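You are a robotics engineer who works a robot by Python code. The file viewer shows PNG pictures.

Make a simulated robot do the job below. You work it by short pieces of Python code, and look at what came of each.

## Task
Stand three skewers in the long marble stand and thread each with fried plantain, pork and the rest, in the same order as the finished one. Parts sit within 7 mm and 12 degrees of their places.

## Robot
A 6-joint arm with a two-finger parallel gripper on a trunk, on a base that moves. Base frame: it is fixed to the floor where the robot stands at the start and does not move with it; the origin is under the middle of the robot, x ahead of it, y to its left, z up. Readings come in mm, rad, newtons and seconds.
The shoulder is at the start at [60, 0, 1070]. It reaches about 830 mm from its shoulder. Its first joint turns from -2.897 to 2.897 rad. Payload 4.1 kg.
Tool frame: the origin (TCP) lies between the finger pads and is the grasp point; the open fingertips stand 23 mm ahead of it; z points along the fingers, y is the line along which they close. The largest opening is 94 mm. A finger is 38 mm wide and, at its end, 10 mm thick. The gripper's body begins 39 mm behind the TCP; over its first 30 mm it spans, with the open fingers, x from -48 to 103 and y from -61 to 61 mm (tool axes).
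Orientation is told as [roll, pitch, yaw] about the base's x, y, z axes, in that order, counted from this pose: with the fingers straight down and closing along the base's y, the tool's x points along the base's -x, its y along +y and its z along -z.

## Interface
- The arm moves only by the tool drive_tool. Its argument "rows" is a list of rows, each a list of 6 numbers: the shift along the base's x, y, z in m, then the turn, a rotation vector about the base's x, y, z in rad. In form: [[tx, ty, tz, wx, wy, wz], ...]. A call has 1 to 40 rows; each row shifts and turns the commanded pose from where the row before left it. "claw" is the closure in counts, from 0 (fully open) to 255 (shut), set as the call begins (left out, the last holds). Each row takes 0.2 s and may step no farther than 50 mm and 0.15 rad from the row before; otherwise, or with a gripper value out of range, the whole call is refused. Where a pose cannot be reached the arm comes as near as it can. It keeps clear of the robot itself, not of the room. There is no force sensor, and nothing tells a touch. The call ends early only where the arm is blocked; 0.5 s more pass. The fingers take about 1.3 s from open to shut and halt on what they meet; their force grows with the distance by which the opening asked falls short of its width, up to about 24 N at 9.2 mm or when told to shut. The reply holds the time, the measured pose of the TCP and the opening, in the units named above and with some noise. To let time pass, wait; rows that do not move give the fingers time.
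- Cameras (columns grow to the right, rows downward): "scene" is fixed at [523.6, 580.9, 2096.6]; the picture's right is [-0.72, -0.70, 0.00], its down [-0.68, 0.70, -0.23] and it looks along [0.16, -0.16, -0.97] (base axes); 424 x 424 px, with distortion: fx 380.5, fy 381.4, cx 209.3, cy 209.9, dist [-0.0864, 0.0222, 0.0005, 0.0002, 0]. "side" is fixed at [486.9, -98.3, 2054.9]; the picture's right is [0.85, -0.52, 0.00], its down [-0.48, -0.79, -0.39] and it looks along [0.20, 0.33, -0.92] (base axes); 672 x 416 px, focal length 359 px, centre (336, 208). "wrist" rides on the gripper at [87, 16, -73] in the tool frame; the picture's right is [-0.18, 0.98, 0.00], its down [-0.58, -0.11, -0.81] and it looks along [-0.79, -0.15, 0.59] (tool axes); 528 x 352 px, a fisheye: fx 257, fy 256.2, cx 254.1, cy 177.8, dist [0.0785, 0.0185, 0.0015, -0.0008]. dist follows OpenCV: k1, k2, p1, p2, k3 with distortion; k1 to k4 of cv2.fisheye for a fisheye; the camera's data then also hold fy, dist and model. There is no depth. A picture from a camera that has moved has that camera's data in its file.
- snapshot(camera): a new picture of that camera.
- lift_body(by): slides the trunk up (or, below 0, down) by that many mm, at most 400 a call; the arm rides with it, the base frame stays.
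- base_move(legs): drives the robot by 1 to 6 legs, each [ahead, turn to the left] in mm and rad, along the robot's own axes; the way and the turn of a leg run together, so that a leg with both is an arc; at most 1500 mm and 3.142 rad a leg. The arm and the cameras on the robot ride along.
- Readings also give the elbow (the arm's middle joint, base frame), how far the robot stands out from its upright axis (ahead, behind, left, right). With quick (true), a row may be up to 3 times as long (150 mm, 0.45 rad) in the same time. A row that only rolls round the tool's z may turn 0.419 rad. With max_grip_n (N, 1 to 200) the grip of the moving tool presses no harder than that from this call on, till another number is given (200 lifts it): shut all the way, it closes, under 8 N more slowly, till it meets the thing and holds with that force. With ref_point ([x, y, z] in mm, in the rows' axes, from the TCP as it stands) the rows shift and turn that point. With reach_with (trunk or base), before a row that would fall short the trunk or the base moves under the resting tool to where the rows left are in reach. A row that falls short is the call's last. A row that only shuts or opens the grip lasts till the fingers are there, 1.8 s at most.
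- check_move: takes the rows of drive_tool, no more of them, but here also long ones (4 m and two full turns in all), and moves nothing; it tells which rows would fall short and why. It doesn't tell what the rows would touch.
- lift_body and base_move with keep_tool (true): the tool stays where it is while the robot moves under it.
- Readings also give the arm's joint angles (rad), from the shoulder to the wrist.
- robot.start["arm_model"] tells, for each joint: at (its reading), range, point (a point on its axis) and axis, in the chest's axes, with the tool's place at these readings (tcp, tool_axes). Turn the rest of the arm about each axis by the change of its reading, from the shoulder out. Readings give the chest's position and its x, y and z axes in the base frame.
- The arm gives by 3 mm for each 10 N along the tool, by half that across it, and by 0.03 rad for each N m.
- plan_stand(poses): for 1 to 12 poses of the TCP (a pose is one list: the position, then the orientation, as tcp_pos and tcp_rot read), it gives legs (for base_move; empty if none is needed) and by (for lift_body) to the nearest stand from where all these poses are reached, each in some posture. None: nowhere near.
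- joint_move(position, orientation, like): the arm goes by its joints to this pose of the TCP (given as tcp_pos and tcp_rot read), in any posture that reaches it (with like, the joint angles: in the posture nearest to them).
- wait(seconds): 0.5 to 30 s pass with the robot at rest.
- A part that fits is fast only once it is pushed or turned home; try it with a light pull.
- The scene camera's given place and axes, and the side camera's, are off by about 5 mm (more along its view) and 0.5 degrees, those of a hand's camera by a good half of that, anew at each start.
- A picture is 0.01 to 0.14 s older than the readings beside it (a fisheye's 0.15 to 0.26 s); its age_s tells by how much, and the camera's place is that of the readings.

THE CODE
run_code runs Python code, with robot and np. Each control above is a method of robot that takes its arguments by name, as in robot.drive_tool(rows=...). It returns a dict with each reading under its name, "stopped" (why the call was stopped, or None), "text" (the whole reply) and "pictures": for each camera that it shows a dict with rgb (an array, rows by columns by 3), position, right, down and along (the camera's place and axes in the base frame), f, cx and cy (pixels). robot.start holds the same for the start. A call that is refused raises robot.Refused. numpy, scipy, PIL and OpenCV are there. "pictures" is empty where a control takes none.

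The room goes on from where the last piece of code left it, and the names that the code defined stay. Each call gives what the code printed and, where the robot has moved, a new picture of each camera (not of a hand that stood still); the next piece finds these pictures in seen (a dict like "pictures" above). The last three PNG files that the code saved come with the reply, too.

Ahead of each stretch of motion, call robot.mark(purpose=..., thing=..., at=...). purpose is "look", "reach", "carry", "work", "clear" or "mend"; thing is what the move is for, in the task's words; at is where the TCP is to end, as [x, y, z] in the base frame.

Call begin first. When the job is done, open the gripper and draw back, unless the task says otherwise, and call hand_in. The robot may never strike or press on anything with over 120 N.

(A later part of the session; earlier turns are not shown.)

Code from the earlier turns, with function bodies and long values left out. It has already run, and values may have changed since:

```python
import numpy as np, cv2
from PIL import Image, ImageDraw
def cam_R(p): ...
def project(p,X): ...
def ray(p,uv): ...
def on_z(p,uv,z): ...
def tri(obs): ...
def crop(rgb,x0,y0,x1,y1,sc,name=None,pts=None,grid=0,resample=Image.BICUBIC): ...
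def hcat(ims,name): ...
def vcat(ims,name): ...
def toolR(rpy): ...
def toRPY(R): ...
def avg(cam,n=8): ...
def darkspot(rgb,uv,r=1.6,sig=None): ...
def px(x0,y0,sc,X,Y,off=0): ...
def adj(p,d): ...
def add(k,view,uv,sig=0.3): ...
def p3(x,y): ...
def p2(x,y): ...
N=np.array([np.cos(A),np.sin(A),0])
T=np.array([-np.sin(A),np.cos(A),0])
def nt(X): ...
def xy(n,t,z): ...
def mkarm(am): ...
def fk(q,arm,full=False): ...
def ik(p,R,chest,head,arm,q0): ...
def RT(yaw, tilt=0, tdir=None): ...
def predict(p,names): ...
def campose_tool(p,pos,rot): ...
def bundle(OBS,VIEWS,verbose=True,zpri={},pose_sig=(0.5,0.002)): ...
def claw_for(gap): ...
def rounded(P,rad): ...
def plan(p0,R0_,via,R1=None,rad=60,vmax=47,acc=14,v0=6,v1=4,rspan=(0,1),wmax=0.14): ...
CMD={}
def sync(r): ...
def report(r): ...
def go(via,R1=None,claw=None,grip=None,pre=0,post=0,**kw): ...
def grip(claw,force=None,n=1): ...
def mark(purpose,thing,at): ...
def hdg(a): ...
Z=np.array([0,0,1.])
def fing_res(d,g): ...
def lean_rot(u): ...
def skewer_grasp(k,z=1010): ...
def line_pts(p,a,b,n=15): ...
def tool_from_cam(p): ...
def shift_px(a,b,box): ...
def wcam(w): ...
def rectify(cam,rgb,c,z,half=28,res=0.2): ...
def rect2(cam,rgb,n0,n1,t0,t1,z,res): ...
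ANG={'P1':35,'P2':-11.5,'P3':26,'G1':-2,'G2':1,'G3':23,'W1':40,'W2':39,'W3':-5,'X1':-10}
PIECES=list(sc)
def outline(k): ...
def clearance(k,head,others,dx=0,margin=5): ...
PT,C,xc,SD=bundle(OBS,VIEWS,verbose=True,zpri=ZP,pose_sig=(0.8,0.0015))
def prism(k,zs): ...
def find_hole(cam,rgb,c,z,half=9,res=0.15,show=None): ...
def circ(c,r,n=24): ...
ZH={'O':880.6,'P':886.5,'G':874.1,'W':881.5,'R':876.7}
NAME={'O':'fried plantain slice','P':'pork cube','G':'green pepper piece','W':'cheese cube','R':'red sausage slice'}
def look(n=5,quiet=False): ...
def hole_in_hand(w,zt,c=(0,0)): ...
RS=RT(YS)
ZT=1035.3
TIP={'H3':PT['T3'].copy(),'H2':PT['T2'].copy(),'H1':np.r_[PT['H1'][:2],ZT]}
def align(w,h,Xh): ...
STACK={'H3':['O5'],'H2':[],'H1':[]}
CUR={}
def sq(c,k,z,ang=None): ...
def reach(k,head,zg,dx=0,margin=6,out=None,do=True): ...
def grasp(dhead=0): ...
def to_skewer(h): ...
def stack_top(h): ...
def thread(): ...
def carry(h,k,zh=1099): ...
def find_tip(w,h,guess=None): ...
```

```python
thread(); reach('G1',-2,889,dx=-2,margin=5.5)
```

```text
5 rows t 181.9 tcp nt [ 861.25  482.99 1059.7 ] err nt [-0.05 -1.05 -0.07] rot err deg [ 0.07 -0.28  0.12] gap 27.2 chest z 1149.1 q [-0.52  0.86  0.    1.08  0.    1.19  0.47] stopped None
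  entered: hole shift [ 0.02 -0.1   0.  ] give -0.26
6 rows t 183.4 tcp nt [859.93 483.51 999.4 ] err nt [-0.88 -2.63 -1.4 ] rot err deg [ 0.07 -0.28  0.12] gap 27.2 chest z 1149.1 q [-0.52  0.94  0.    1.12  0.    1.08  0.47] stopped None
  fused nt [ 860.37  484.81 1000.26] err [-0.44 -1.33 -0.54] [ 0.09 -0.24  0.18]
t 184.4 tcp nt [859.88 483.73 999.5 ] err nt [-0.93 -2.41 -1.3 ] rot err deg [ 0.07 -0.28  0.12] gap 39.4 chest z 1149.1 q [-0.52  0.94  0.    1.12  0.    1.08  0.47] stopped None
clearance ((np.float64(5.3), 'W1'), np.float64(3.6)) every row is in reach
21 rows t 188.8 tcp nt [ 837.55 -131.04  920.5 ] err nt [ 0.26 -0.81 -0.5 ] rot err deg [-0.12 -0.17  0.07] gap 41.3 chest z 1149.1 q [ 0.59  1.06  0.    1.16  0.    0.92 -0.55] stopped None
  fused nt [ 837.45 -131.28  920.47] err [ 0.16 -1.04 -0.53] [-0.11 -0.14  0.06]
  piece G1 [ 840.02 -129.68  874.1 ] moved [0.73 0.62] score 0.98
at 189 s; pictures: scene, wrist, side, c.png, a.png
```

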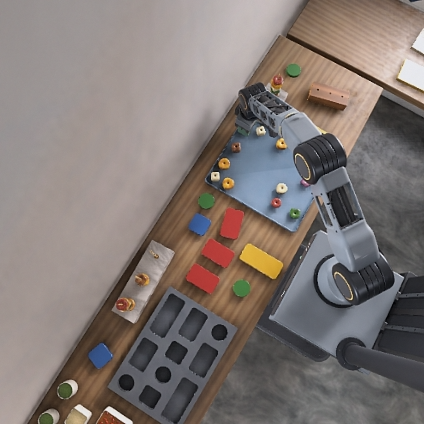

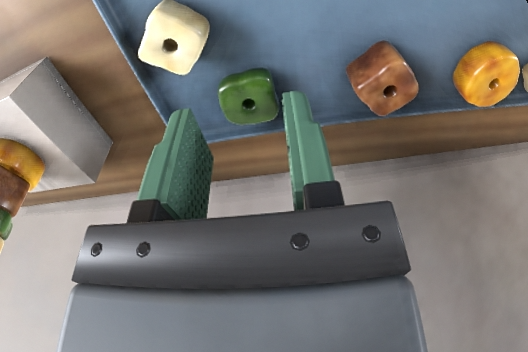

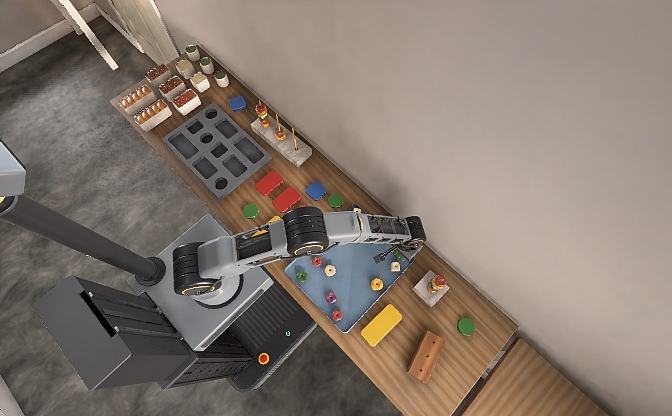

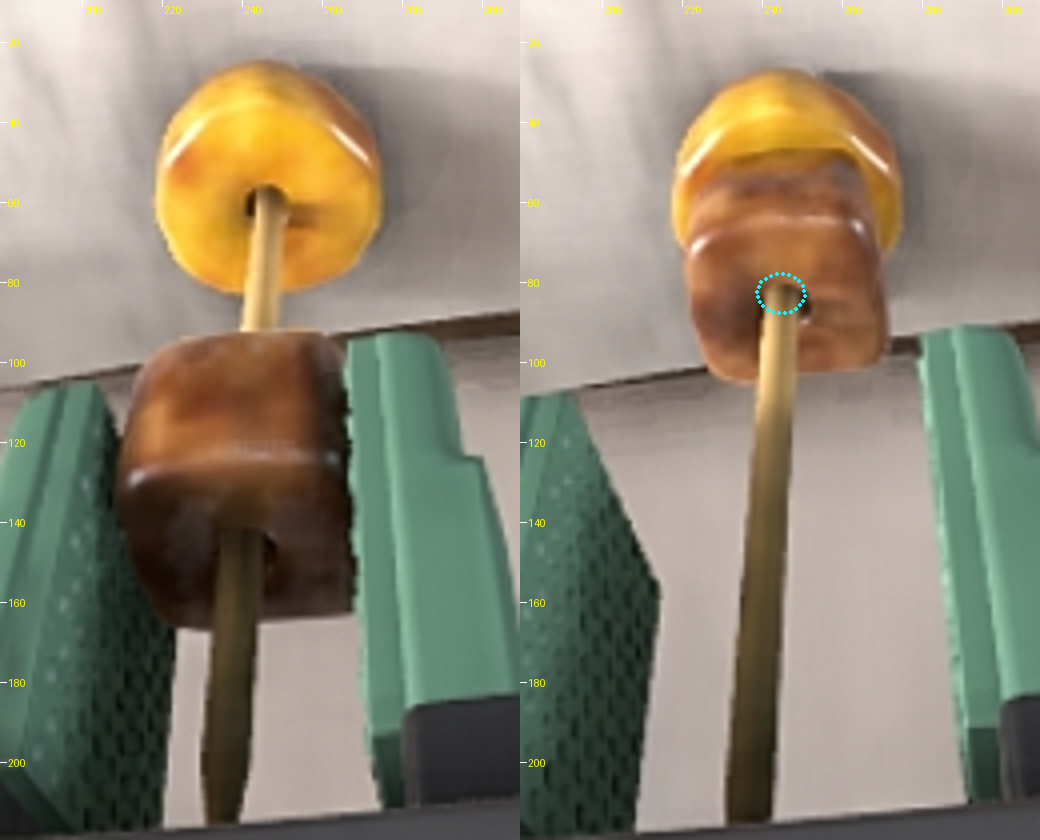

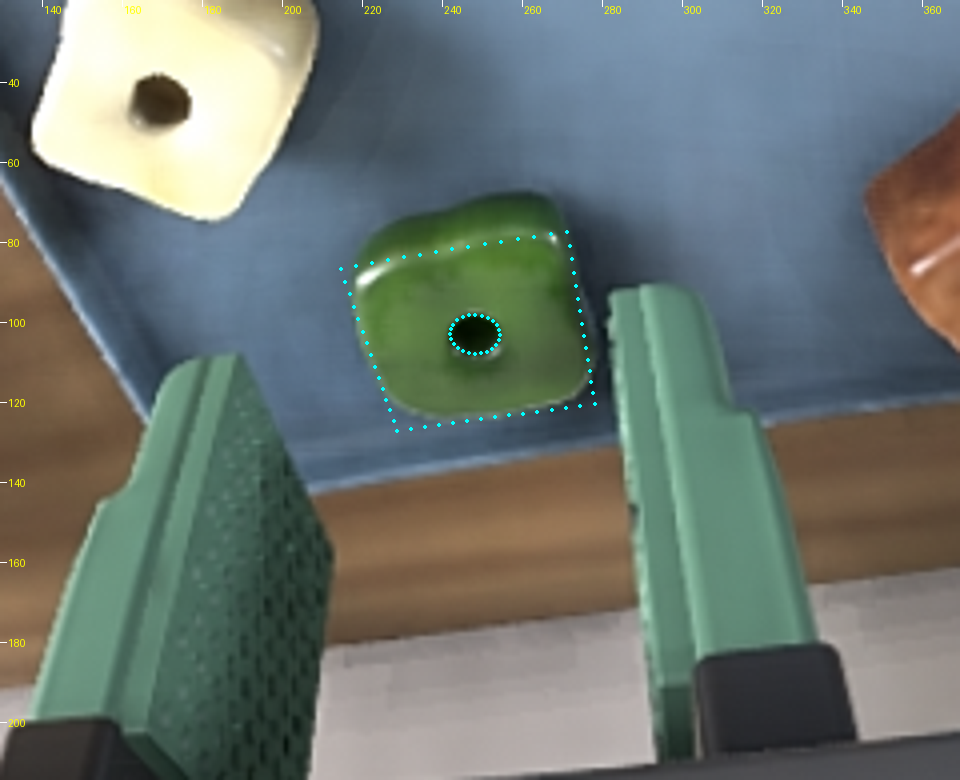

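```python
grasp(dhead=2); to_skewer('H2')
```

```text
4 rows t 190.0 tcp nt [ 838.26 -128.95  888.9 ] err nt [ 0.4  -0.31 -0.1 ] rot err deg [-0.06 -0.06 -0.15] gap 41.3 chest z 1149.1 q [ 0.59  1.13  0.    1.13  0.    0.88 -0.58] stopped None
t 191.3 tcp nt [ 838.26 -128.95  888.7 ] err nt [ 0.4  -0.31 -0.3 ] rot err deg [-0.06 -0.17 -0.15] gap 30.2 chest z 1149.1 q [ 0.59  1.13  0.    1.13  0.    0.88 -0.58] stopped None
  fused nt [ 838.36 -128.97  888.39] err [ 0.5  -0.33 -0.61] [-0.11 -0.16 -0.14]
  hole in hand [-1.67  0.12 14.29] 0.87
20 rows t 195.5 tcp nt [ 856.74  482.22 1092.1 ] err nt [ 0.11 -0.48 -0.09] rot err deg [ 0.12 -0.11  0.  ] gap 30.6 chest z 1149.1 q [-0.52  0.81  0.    1.07  0.    1.26  0.47] stopped None
  fused nt [ 856.41  482.46 1091.72] err [-0.23 -0.23 -0.48] [ 0.05 -0.07  0.06]
  hole in hand [-1.58  0.03 14.29] 0.55 gap 30.6
  tip px [247.94  95.4 ] width 4.7 tip nt [ 860.63  483.77 1035.1 ] lean [ 3.17 -2.74] correction [2.62 1.18]
at 195 s; pictures: scene, wrist, side, b.png
```

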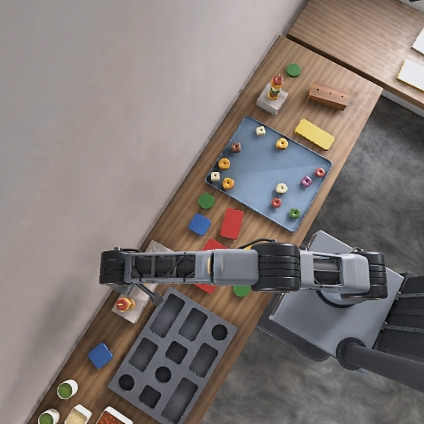

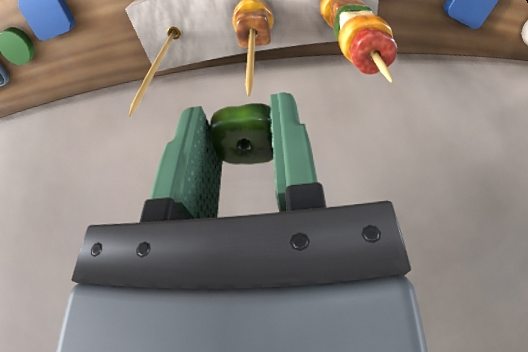

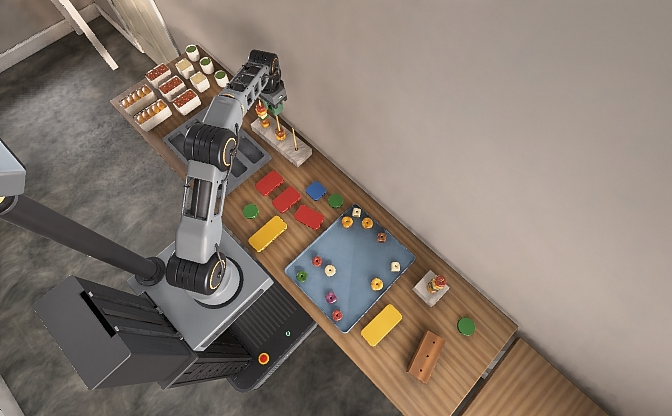

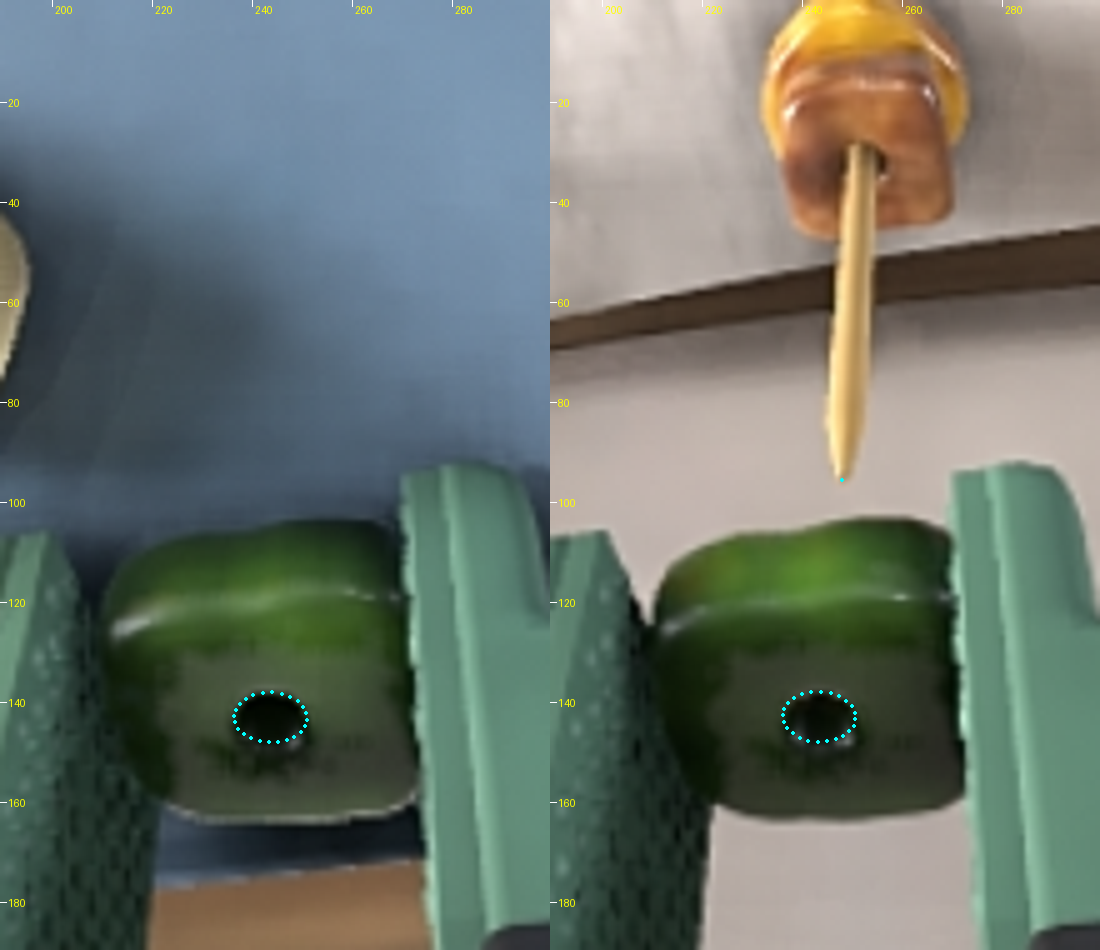

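```python
thread()
for dx in (0,4,6,8): print(dx,clearance('W2',39,['O3','O6'],dx,5))
reach('W2',39,896.2,dx=6,margin=5)
```

```text
5 rows t 196.7 tcp nt [ 859.21  483.48 1053.4 ] err nt [-0.05 -0.39  0.21] rot err deg [ 0.12 -0.11  0.  ] gap 30.6 chest z 1149.1 q [-0.52  0.87  0.    1.09  0.    1.18  0.47] stopped None
  entered: hole shift [-0.    0.07  0.  ] give 0.16
5 rows t 198.0 tcp nt [ 858.85  485.01 1002.1 ] err nt [ 1.29 -0.33  1.3 ] rot err deg [ 0.12 -0.11  0.  ] gap 30.6 chest z 1149.1 q [-0.52  0.94  0.    1.13  0.    1.08  0.48] stopped None
  fused nt [ 858.06  485.05 1001.29] err [ 0.51 -0.29  0.49] [ 0.06 -0.04  0.02]
t 199.0 tcp nt [ 858.6   483.94 1000.8 ] err nt [ 1.04 -1.4   0.  ] rot err deg [ 0.12 -0.11  0.  ] gap 41.5 chest z 1149.1 q [-0.52  0.93  0.    1.13  0.    1.07  0.48] stopped None
0 ((np.float64(0.2), 'O3'), np.float64(-15.7))
4 ((np.float64(3.9), 'O3'), np.float64(-18.8))
6 ((np.float64(5.9), 'O3'), np.float64(-20.4))
8 ((np.float64(7.8), 'O3'), np.float64(-21.9))
clearance ((np.float64(5.9), 'O3'), np.float64(-20.4)) every row is in reach
16 rows t 202.4 tcp nt [847.9   74.01 928.2 ] err nt [ 0.03 -1.25  0.  ] rot err deg [ 0.13 -0.34  0.21] gap 37.4 chest z 1149.1 q [ 0.24  0.84  0.    1.57  0.01  0.73 -0.92] stopped None
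  fused nt [847.72  74.21 928.3 ] err [-0.16 -1.04  0.1 ] [ 0.2  -0.24  0.23]
  piece W2 [844.25  71.89 881.5 ] moved [1.04 0.41] score 0.7
at 202 s; pictures: scene, wrist, side, c.png, a.png
```

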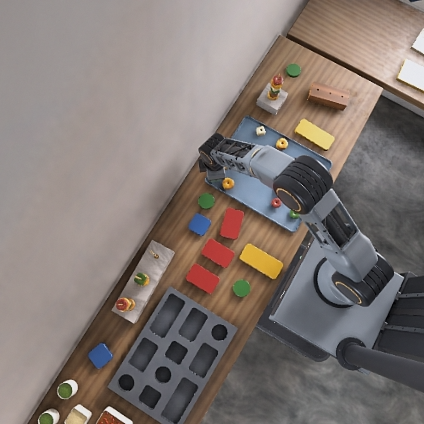

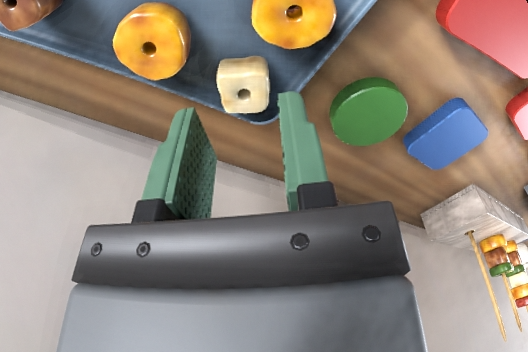

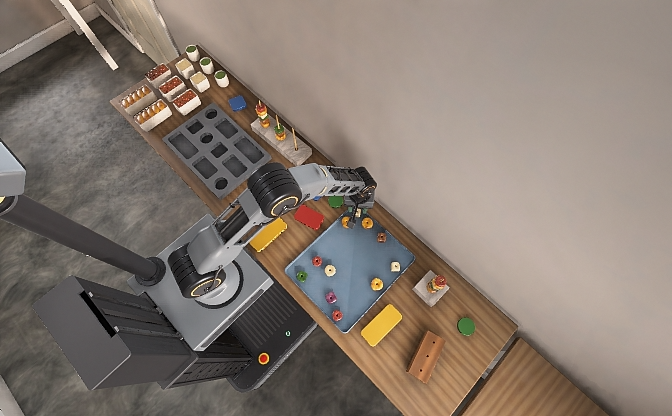

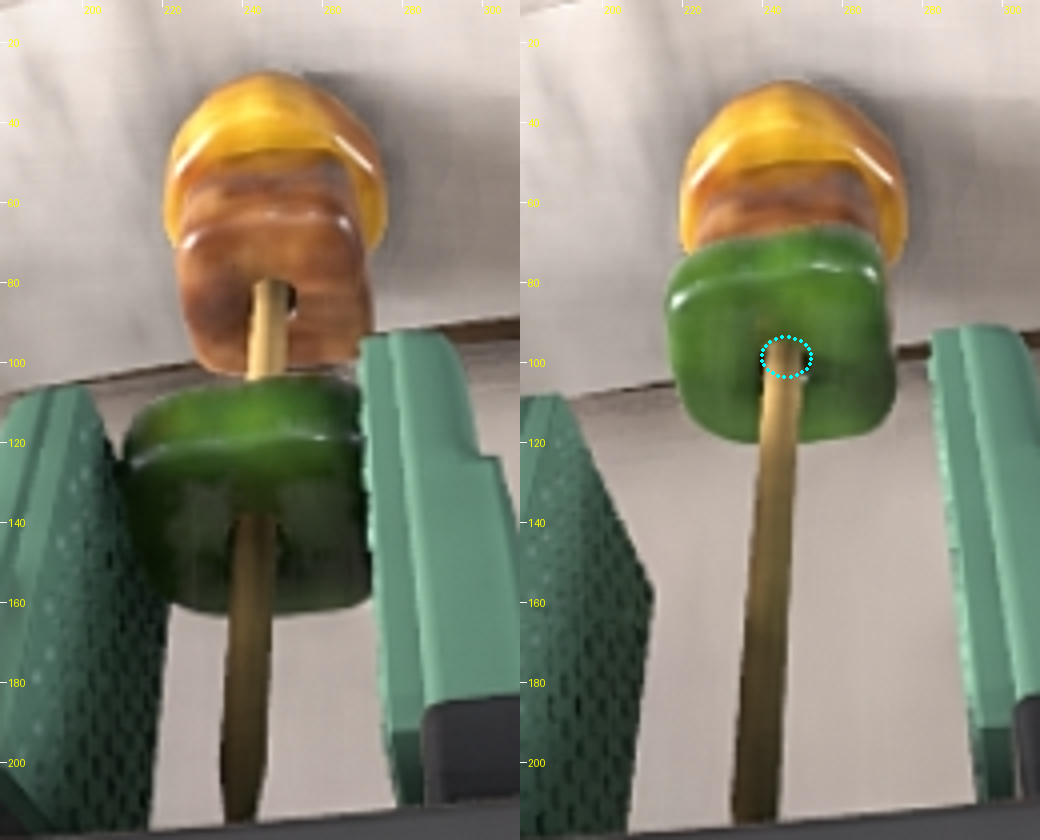

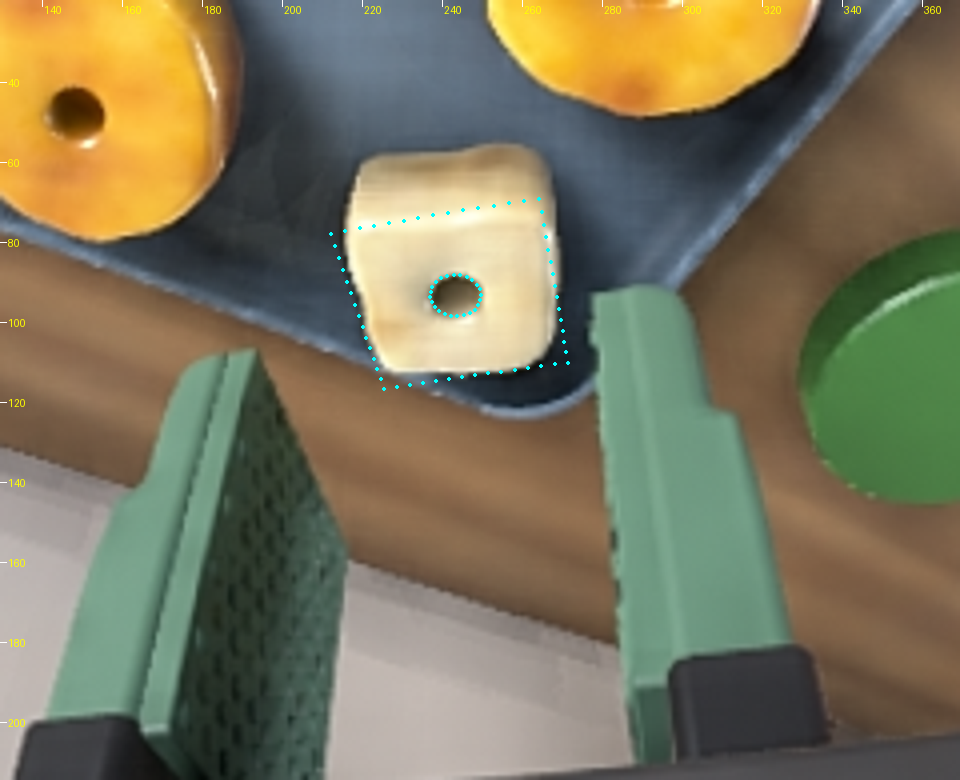

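```python
def carry(h,k,zh=1099):
    hov=TIP[h]-RS@np.r_[CUR['Xh'][:2],0]; hov[2]=zh; p=CMD['p'].copy()
    end=hov.copy(); end[2]=max(1001,stack_top(h)+CUR['below']+1)
    mark("carry",NAME[k[0]]+" onto its skewer",end)
    d=hov-p; d[2]=0; L=np.linalg.norm(d); u=d/L
    kw=dict(rad=[(45,90),(120,120)],rspan=(0.08,0.85))
    for s in np.arange(min(0.55*L,L-150),20,-15):
        via=[p+70*Z+CUR.get('lift',0*Z),np.r_[(p+u*s)[:2],zh+4],hov]
        Q=rounded([p]+via,kw['rad']); ok=True
        for hh in ('H1','H2','H3'):
            near=np.linalg.norm((Q-PT[hh])[:,:2],axis=1)<95
            if near.any() and Q[near,2].min()<ZT+CUR['below']+16: ok=False
        if ok: break
    assert ok
    rows,Pk,Rk=plan(CMD['p'],CMD['R'],via,RS,**kw)
    ck=robot.check_move(rows=rows)['text']; assert ck.startswith('every'),ck
    go(via,RS,post=2,**kw)
    return look(6)
CUR['dx']=6
grasp(dhead=-3); CUR['dx']=0; to_skewer('H2')
```

```text
4 rows t 203.7 tcp nt [849.8   75.92 895.6 ] err nt [ 0.54 -0.55 -0.6 ] rot err deg [ 0.25 -0.24  0.  ] gap 37.4 chest z 1149.1 q [ 0.23  0.92  0.    1.54  0.01  0.68 -0.86] stopped None
t 204.8 tcp nt [849.02  76.1  896.  ] err nt [-0.23 -0.36 -0.2 ] rot err deg [ 0.25 -0.24  0.  ] gap 26.6 chest z 1149.1 q [ 0.23  0.92  0.    1.54  0.01  0.68 -0.86] stopped None
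  fused nt [848.9   76.08 896.28] err [-0.36 -0.39  0.08] [ 0.22 -0.23  0.03]
  hole in hand [ 6.28 -0.81 14.78] 0.47
16 rows t 208.1 tcp nt [ 866.64  485.3  1099.4 ] err nt [-0.22  0.38 -0.68] rot err deg [ 0.06 -0.05 -0.06] gap 26.5 chest z 1149.1 q [-0.51  0.85  0.    0.98  0.    1.31  0.47] stopped None
  fused nt [ 866.26  484.79 1099.71] err [-0.6  -0.12 -0.37] [ 0.05 -0.11 -0.02]
  hole in hand [ 6.01 -0.54 14.78] 0.56 gap 26.5
  tip px [241.21  75.08] width 4.9 tip nt [ 860.68  483.36 1035.1 ] lean [ 3.22 -3.16] correction [ 0.35 -0.61]
at 208 s; pictures: scene, wrist, side, b.png
```

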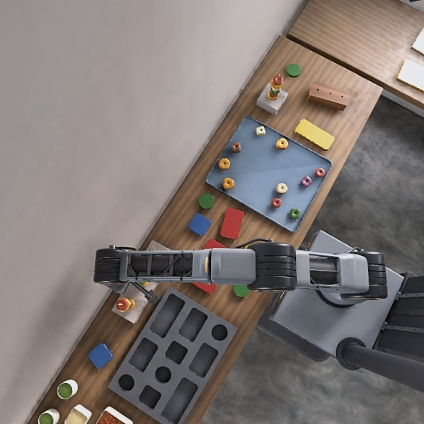

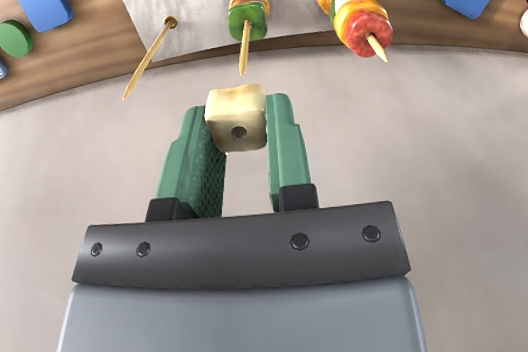

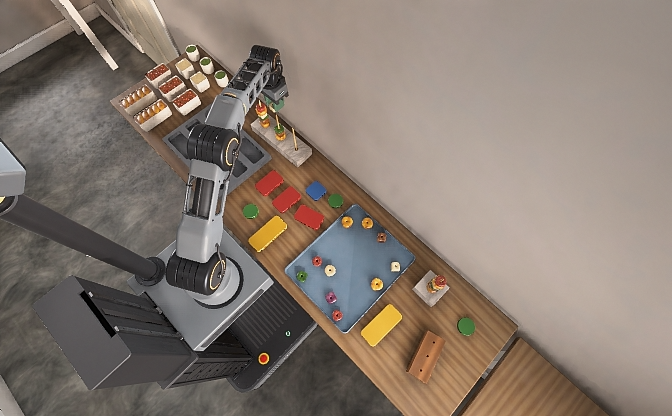

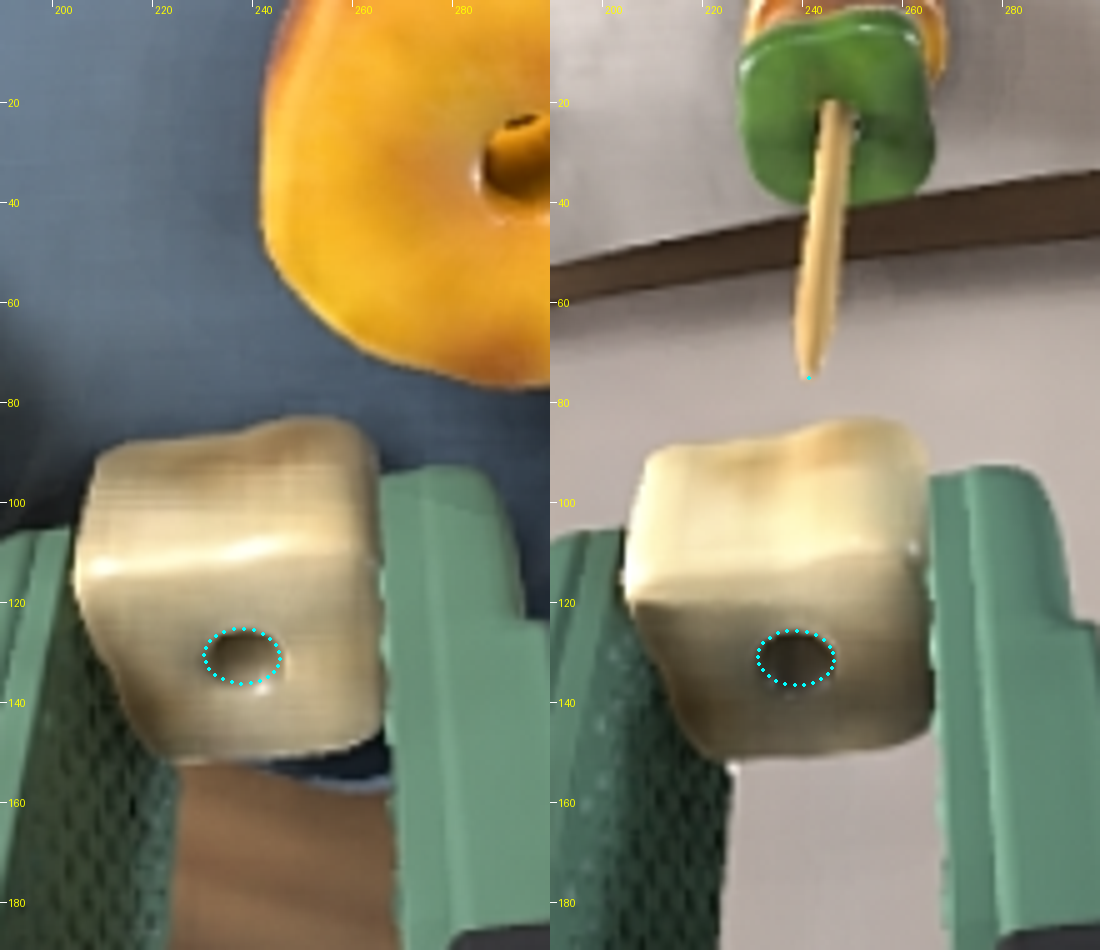

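```python
thread(); reach('O3',0,890,dx=-2,margin=5.5)
```

```text
5 rows t 209.6 tcp nt [ 867.25  484.43 1059.8 ] err nt [ 0.04  0.12 -1.28] rot err deg [ 0.12 -0.05 -0.06] gap 26.5 chest z 1149.1 q [-0.51  0.89  0.    1.03  0.    1.22  0.47] stopped None
  entered: hole shift [0.05 0.06 0.  ] give -0.29
6 rows t 211.1 tcp nt [ 866.88  485.44 1000.1 ] err nt [ 1.58 -0.73 -0.7 ] rot err deg [ 0.   -0.06 -0.06] gap 26.5 chest z 1149.1 q [-0.52  0.96  0.    1.08  0.    1.09  0.47] stopped None
  fused nt [ 865.79  485.79 1000.19] err [ 0.49 -0.39 -0.61] [ 0.01 -0.09 -0.  ]
t 212.0 tcp nt [ 866.68  485.49 1000.3 ] err nt [ 1.38 -0.69 -0.5 ] rot err deg [ 0.12 -0.05 -0.06] gap 38.0 chest z 1149.1 q [-0.52  0.96  0.    1.08  0.    1.09  0.47] stopped None
clearance ((np.float64(9.3), 'O6'), np.float64(4.9)) every row is in reach
18 rows t 215.7 tcp nt [837.6   16.11 921.6 ] err nt [ 0.51 -0.95 -0.4 ] rot err deg [ 0.11 -0.17 -0.09] gap 49.4 chest z 1149.1 q [ 0.35  0.87  0.    1.54  0.    0.74 -0.35] stopped None
  fused nt [837.19  16.78 921.52] err [ 0.09 -0.28 -0.48] [ 0.11 -0.18 -0.07]
  piece O3 [839.69  18.44 880.6 ] moved [0.59 1.37] score 0.8
at 216 s; pictures: scene, wrist, side, c.png, a.png
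```

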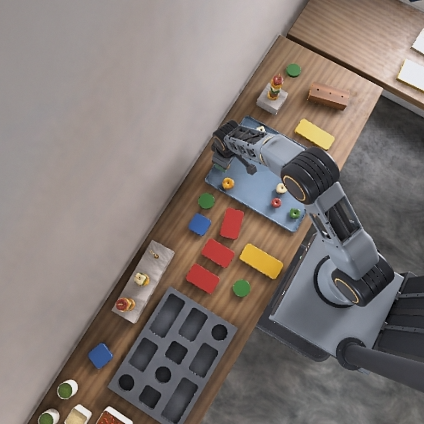

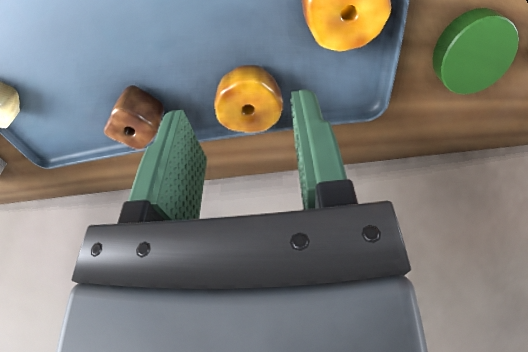

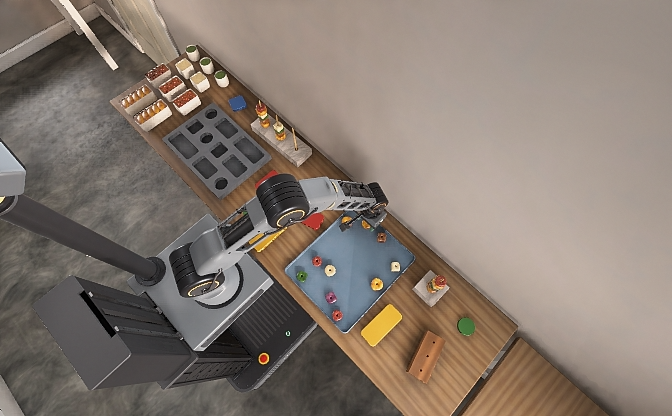

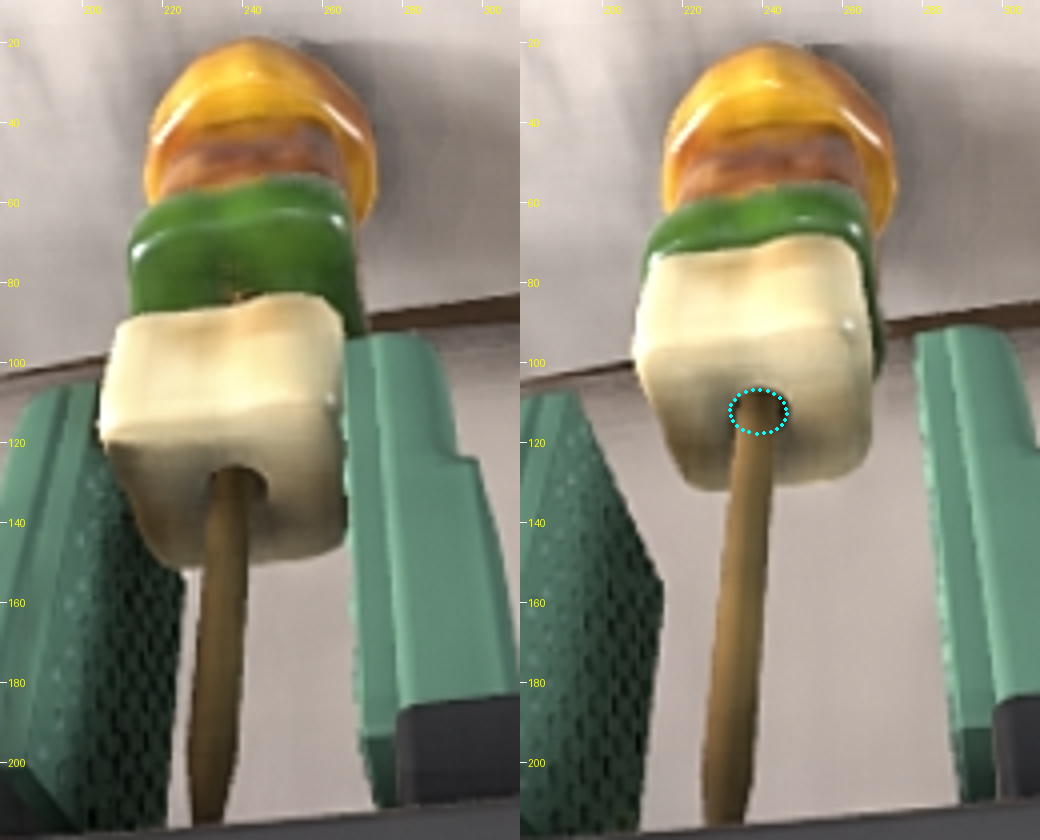

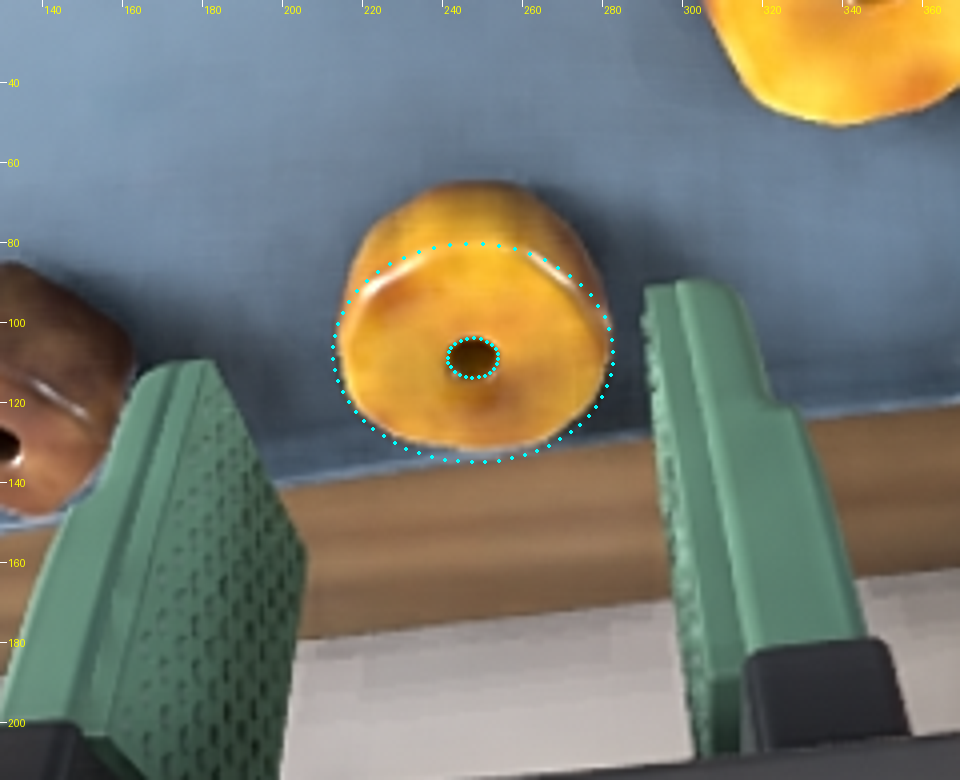

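```python
grasp(); to_skewer('H2')
for hd in (-70,-60,-50,-10,3,10): print(hd,clearance('R3',hd,['X2','G3','O6'],0,6))
for hd,dx in ((0,3),(0,5),(5,6),(-5,6),(-10,9)): print(hd,dx,clearance('R2',hd,['X1'],dx,5))
```

```text
4 rows t 216.9 tcp nt [837.36  18.53 889.7 ] err nt [-0.23 -0.18 -0.3 ] rot err deg [ 0.11 -0.29 -0.09] gap 49.4 chest z 1149.1 q [ 0.35  0.94  0.    1.52  0.    0.68 -0.34] stopped None
t 218.4 tcp nt [837.07  19.02 889.6 ] err nt [-0.53  0.3  -0.4 ] rot err deg [ 0.11 -0.29 -0.09] gap 35.2 chest z 1149.1 q [ 0.35  0.94  0.    1.52  0.    0.68 -0.34] stopped None
  fused nt [837.37  18.52 889.43] err [-0.22 -0.2  -0.57] [ 0.16 -0.26 -0.09]
  hole in hand [-3.09 -0.51  8.83] 0.54
17 rows t 221.9 tcp nt [ 857.9   482.77 1094.9 ] err nt [ 0.34 -0.94 -2.33] rot err deg [0.05 0.06 0.06] gap 35.1 chest z 1149.1 q [-0.52  0.82  0.    1.05  0.    1.27  0.47] stopped None
  fused nt [ 857.86  483.25 1096.26] err [ 0.3  -0.45 -0.97] [0.11 0.03 0.06]
  hole in hand [-2.81 -0.64  8.83] 0.35 gap 35.1
  tip px [245.71  90.32] width 4.9 tip nt [ 861.19  483.28 1035.1 ] lean [ 3.73 -3.23] correction [0.51 0.48]
-70 ((np.float64(16.6), 'X2'), np.float64(22.3))
-60 ((np.float64(12.1), 'X2'), np.float64(18.4))
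-50 ((np.float64(7.8), 'X2'), np.float64(15.6))
-10 ((np.float64(-1.9), 'X2'), np.float64(15.5))
3 ((np.float64(0.6), 'X2'), np.float64(17.3))
10 ((np.float64(0.8), 'X2'), np.float64(15.5))
0 3 ((np.float64(4.7), 'X1'), np.float64(3.9))
0 5 ((np.float64(4.4), 'X1'), np.float64(5.9))
5 6 ((np.float64(2.7), 'X1'), np.float64(4.1))
-5 6 ((np.float64(6.0), 'X1'), np.float64(4.1))
-10 9 ((np.float64(8.0), 'X1'), np.float64(4.4))
at 222 s; pictures: scene, wrist, side, b.png
```

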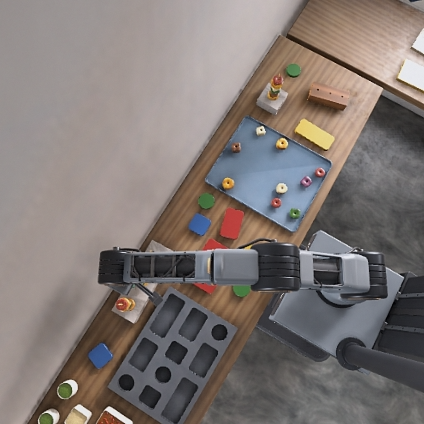

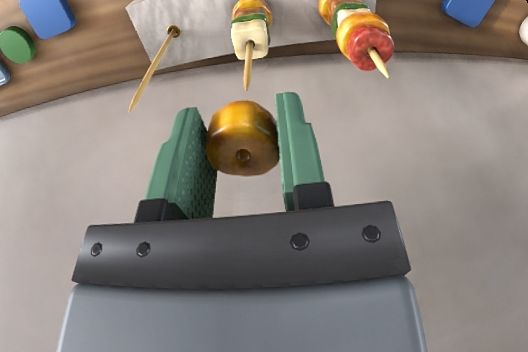

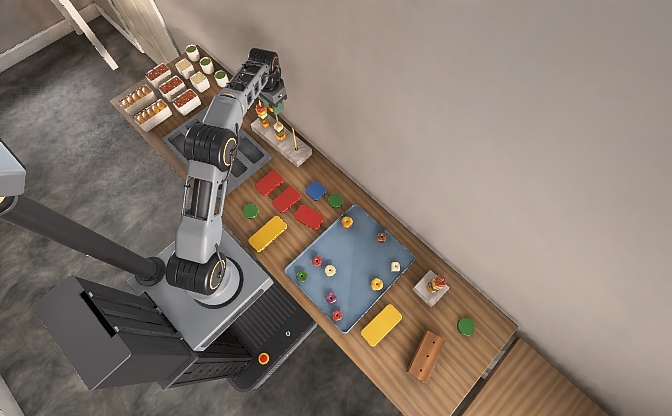

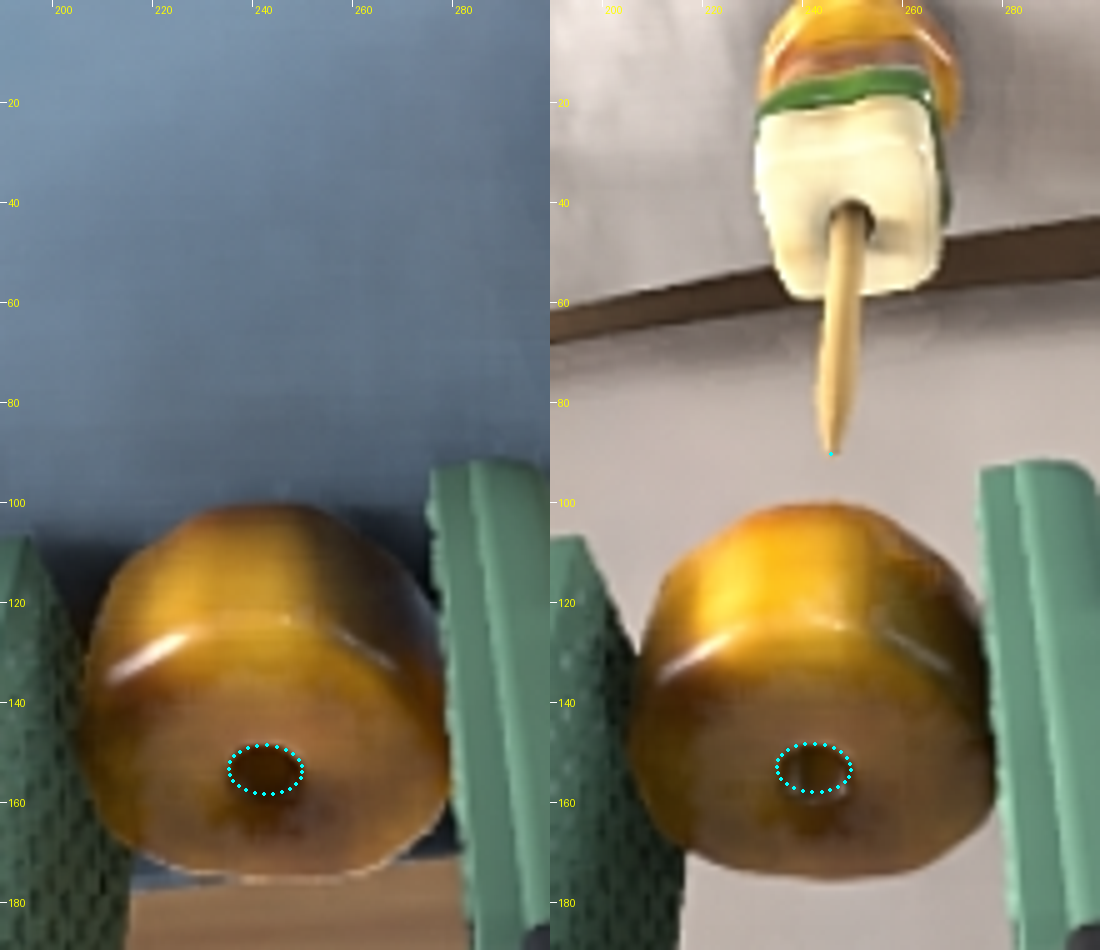

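```python
thread(); reach('R3',-58,889.3,margin=6.5,out=25*N+20*T)
```

```text
5 rows t 223.2 tcp nt [ 858.69  483.91 1054.1 ] err nt [ 0.62 -0.27 -0.13] rot err deg [0.05 0.06 0.06] gap 35.1 chest z 1149.1 q [-0.52  0.86  0.    1.1   0.    1.18  0.47] stopped None
  entered: hole shift [ 0.01 -0.05  0.  ] give -0.05
6 rows t 224.7 tcp nt [ 856.46  486.61 1001.  ] err nt [ 0.4   0.68 -0.03] rot err deg [0.05 0.06 0.06] gap 35.1 chest z 1149.1 q [-0.52  0.93  0.    1.14  0.    1.07  0.48] stopped None
  fused nt [ 855.97  486.53 1000.93] err [-0.08  0.6  -0.11] [0.1  0.04 0.08]
t 226.0 tcp nt [ 856.27  485.83 1001.6 ] err nt [ 0.22 -0.1   0.57] rot err deg [0.05 0.06 0.06] gap 49.2 chest z 1149.1 q [-0.52  0.93  0.    1.14  0.    1.07  0.48] stopped None
clearance ((np.float64(11.3), 'X2'), np.float64(17.5)) every row is in reach
18 rows t 229.7 tcp nt [622.44  44.73 921.8 ] err nt [0.78 0.26 0.5 ] rot err deg [-0.27 -0.1  -0.02] gap 45.3 chest z 1149.1 q [ 0.5   0.48  0.    2.38 -0.02  0.29  0.54] stopped None
  fused nt [622.2   44.56 921.24] err [ 0.55  0.09 -0.06] [-0.27 -0.07 -0.02]
  piece R3 [622.33  44.63 876.7 ] moved [0.67 0.16] score 1.07
at 230 s; pictures: scene, wrist, side, c.png, a.png
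```

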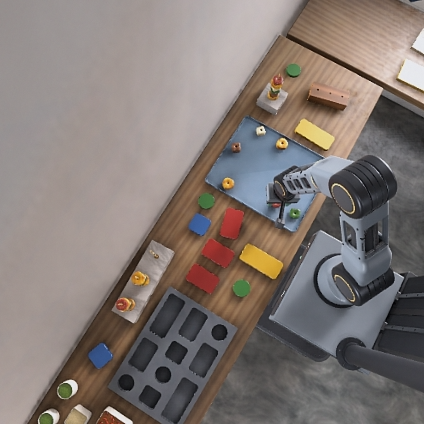

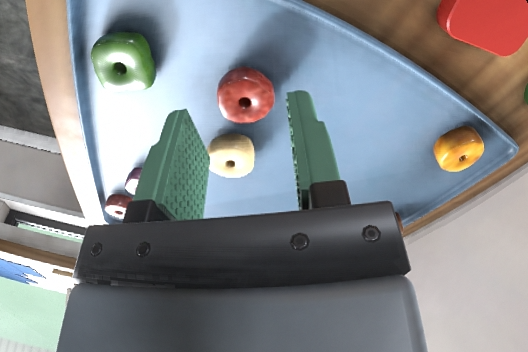

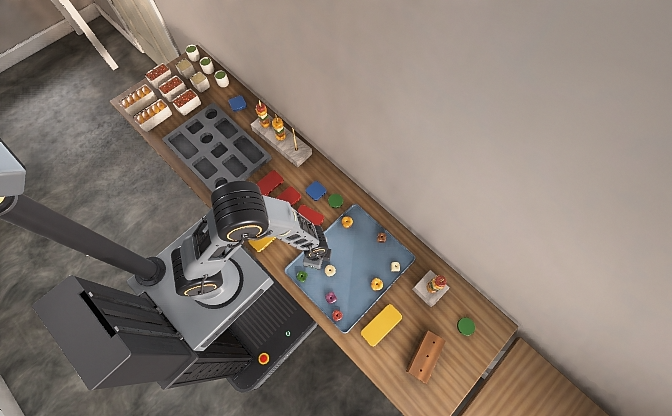

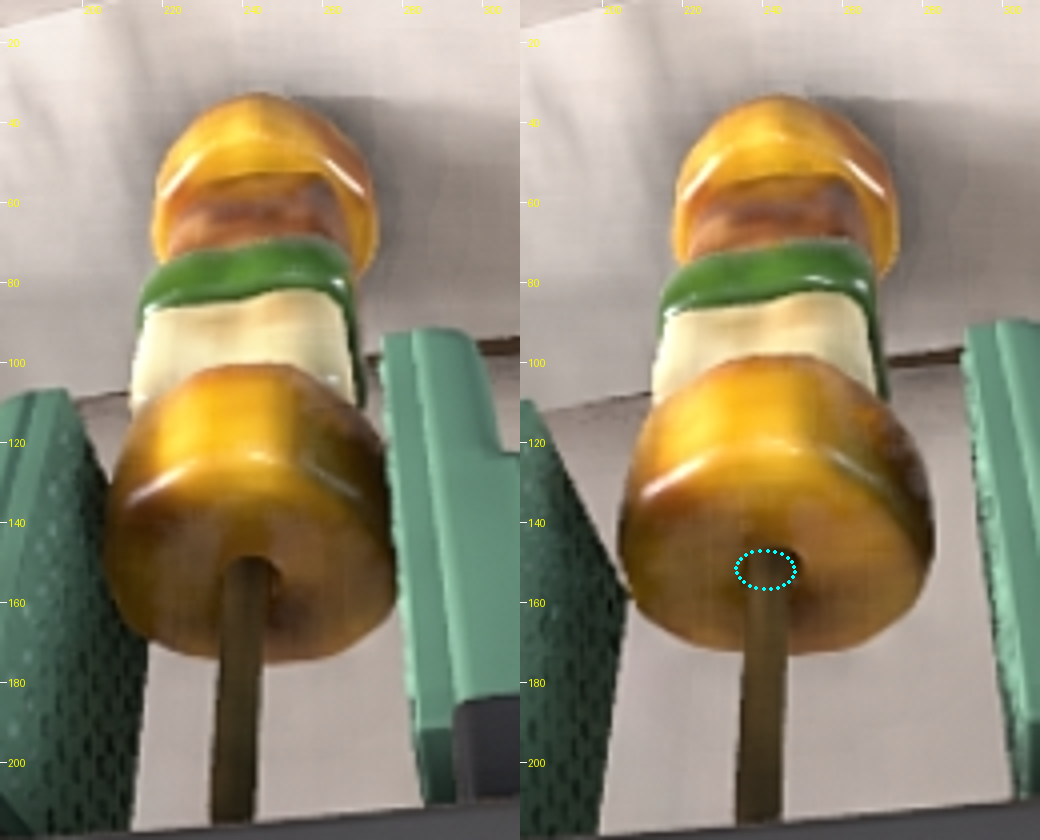

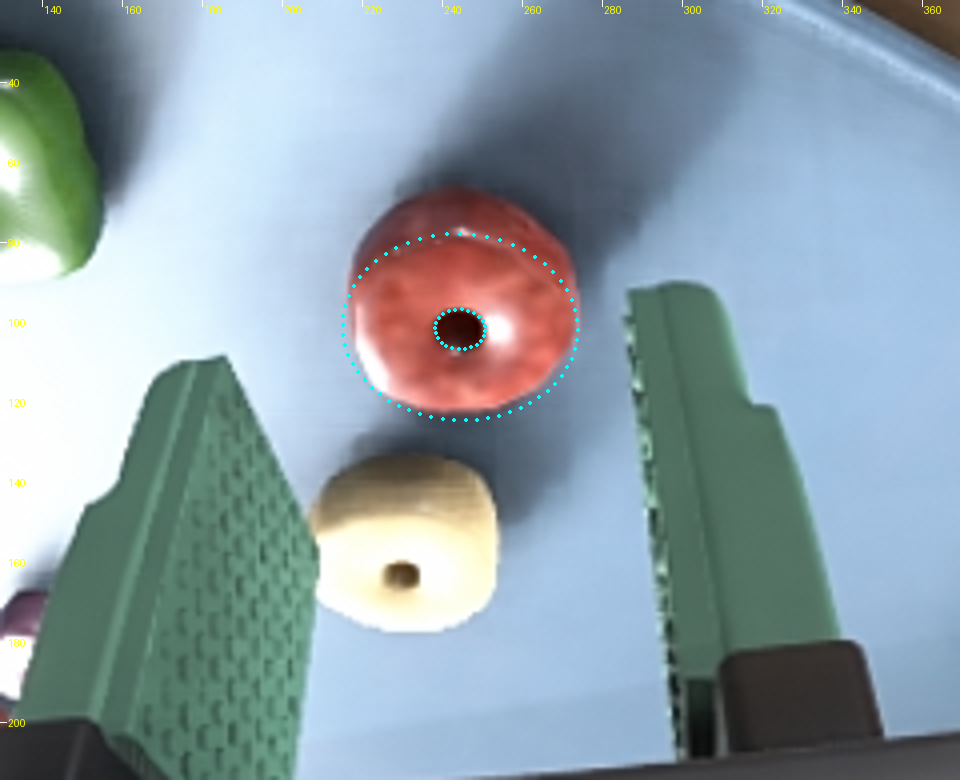

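```python
wR3=CUR['w']; grasp(); to_skewer('H2')
Xg,_=find_hole(wR3['cam'],wR3['rgb'],PT['G3'],ZH['G']); print(nt(Xg),nt(PT['G3']))
im=rect2(wR3['cam'],wR3['rgb'],500,590,0,110,875,0.15); d_=ImageDraw.Draw(im)
for a,b in outline('G3')+(nt(Xg)-nt(PT['G3']))[:2]: x=(110-b)/0.15; y=(590-a)/0.15; d_.ellipse([x-1.5,y-1.5,x+1.5,y+1.5],fill='cyan')
im.save('a.png')
```

```text
4 rows t 230.8 tcp nt [621.26  43.68 888.7 ] err nt [-0.52 -0.87 -0.6 ] rot err deg [-0.32  0.07 -0.13] gap 45.3 chest z 1149.1 q [ 0.5   0.59  0.    2.35 -0.03  0.2   0.55] stopped None
t 232.4 tcp nt [621.28  43.77 888.8 ] err nt [-0.5  -0.77 -0.5 ] rot err deg [-0.36  0.04 -0.13] gap 30.6 chest z 1149.1 q [ 0.5   0.59  0.    2.35 -0.03  0.2   0.55] stopped None
  fused nt [621.58  44.   888.94] err [-0.2  -0.54 -0.36] [-0.37 -0.03 -0.05]
  hole in hand [-0.26 -0.48 12.24] 0.75
18 rows t 236.1 tcp nt [ 860.25  483.54 1092.3 ] err nt [-0.66 -0.2  -0.44] rot err deg [-0.04 -0.29 -0.34] gap 30.5 chest z 1149.1 q [-0.52  0.83  0.    1.04 -0.    1.26  0.48] stopped None
  fused nt [ 859.83  483.53 1092.44] err [-1.07 -0.21 -0.3 ] [-0.08 -0.26 -0.26]
  hole in hand [ 0.   -0.88 12.24] 0.53 gap 30.5
  tip px [246.25  89.11] width 4.9 tip nt [ 860.07  484.3  1035.1 ] lean [ 2.61 -2.21] correction [0.1  1.68]
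[551.72  43.42 874.1 ] [550.77  44.25 873.97]
at 236 s; pictures: scene, wrist, side, b.png, a.png
```

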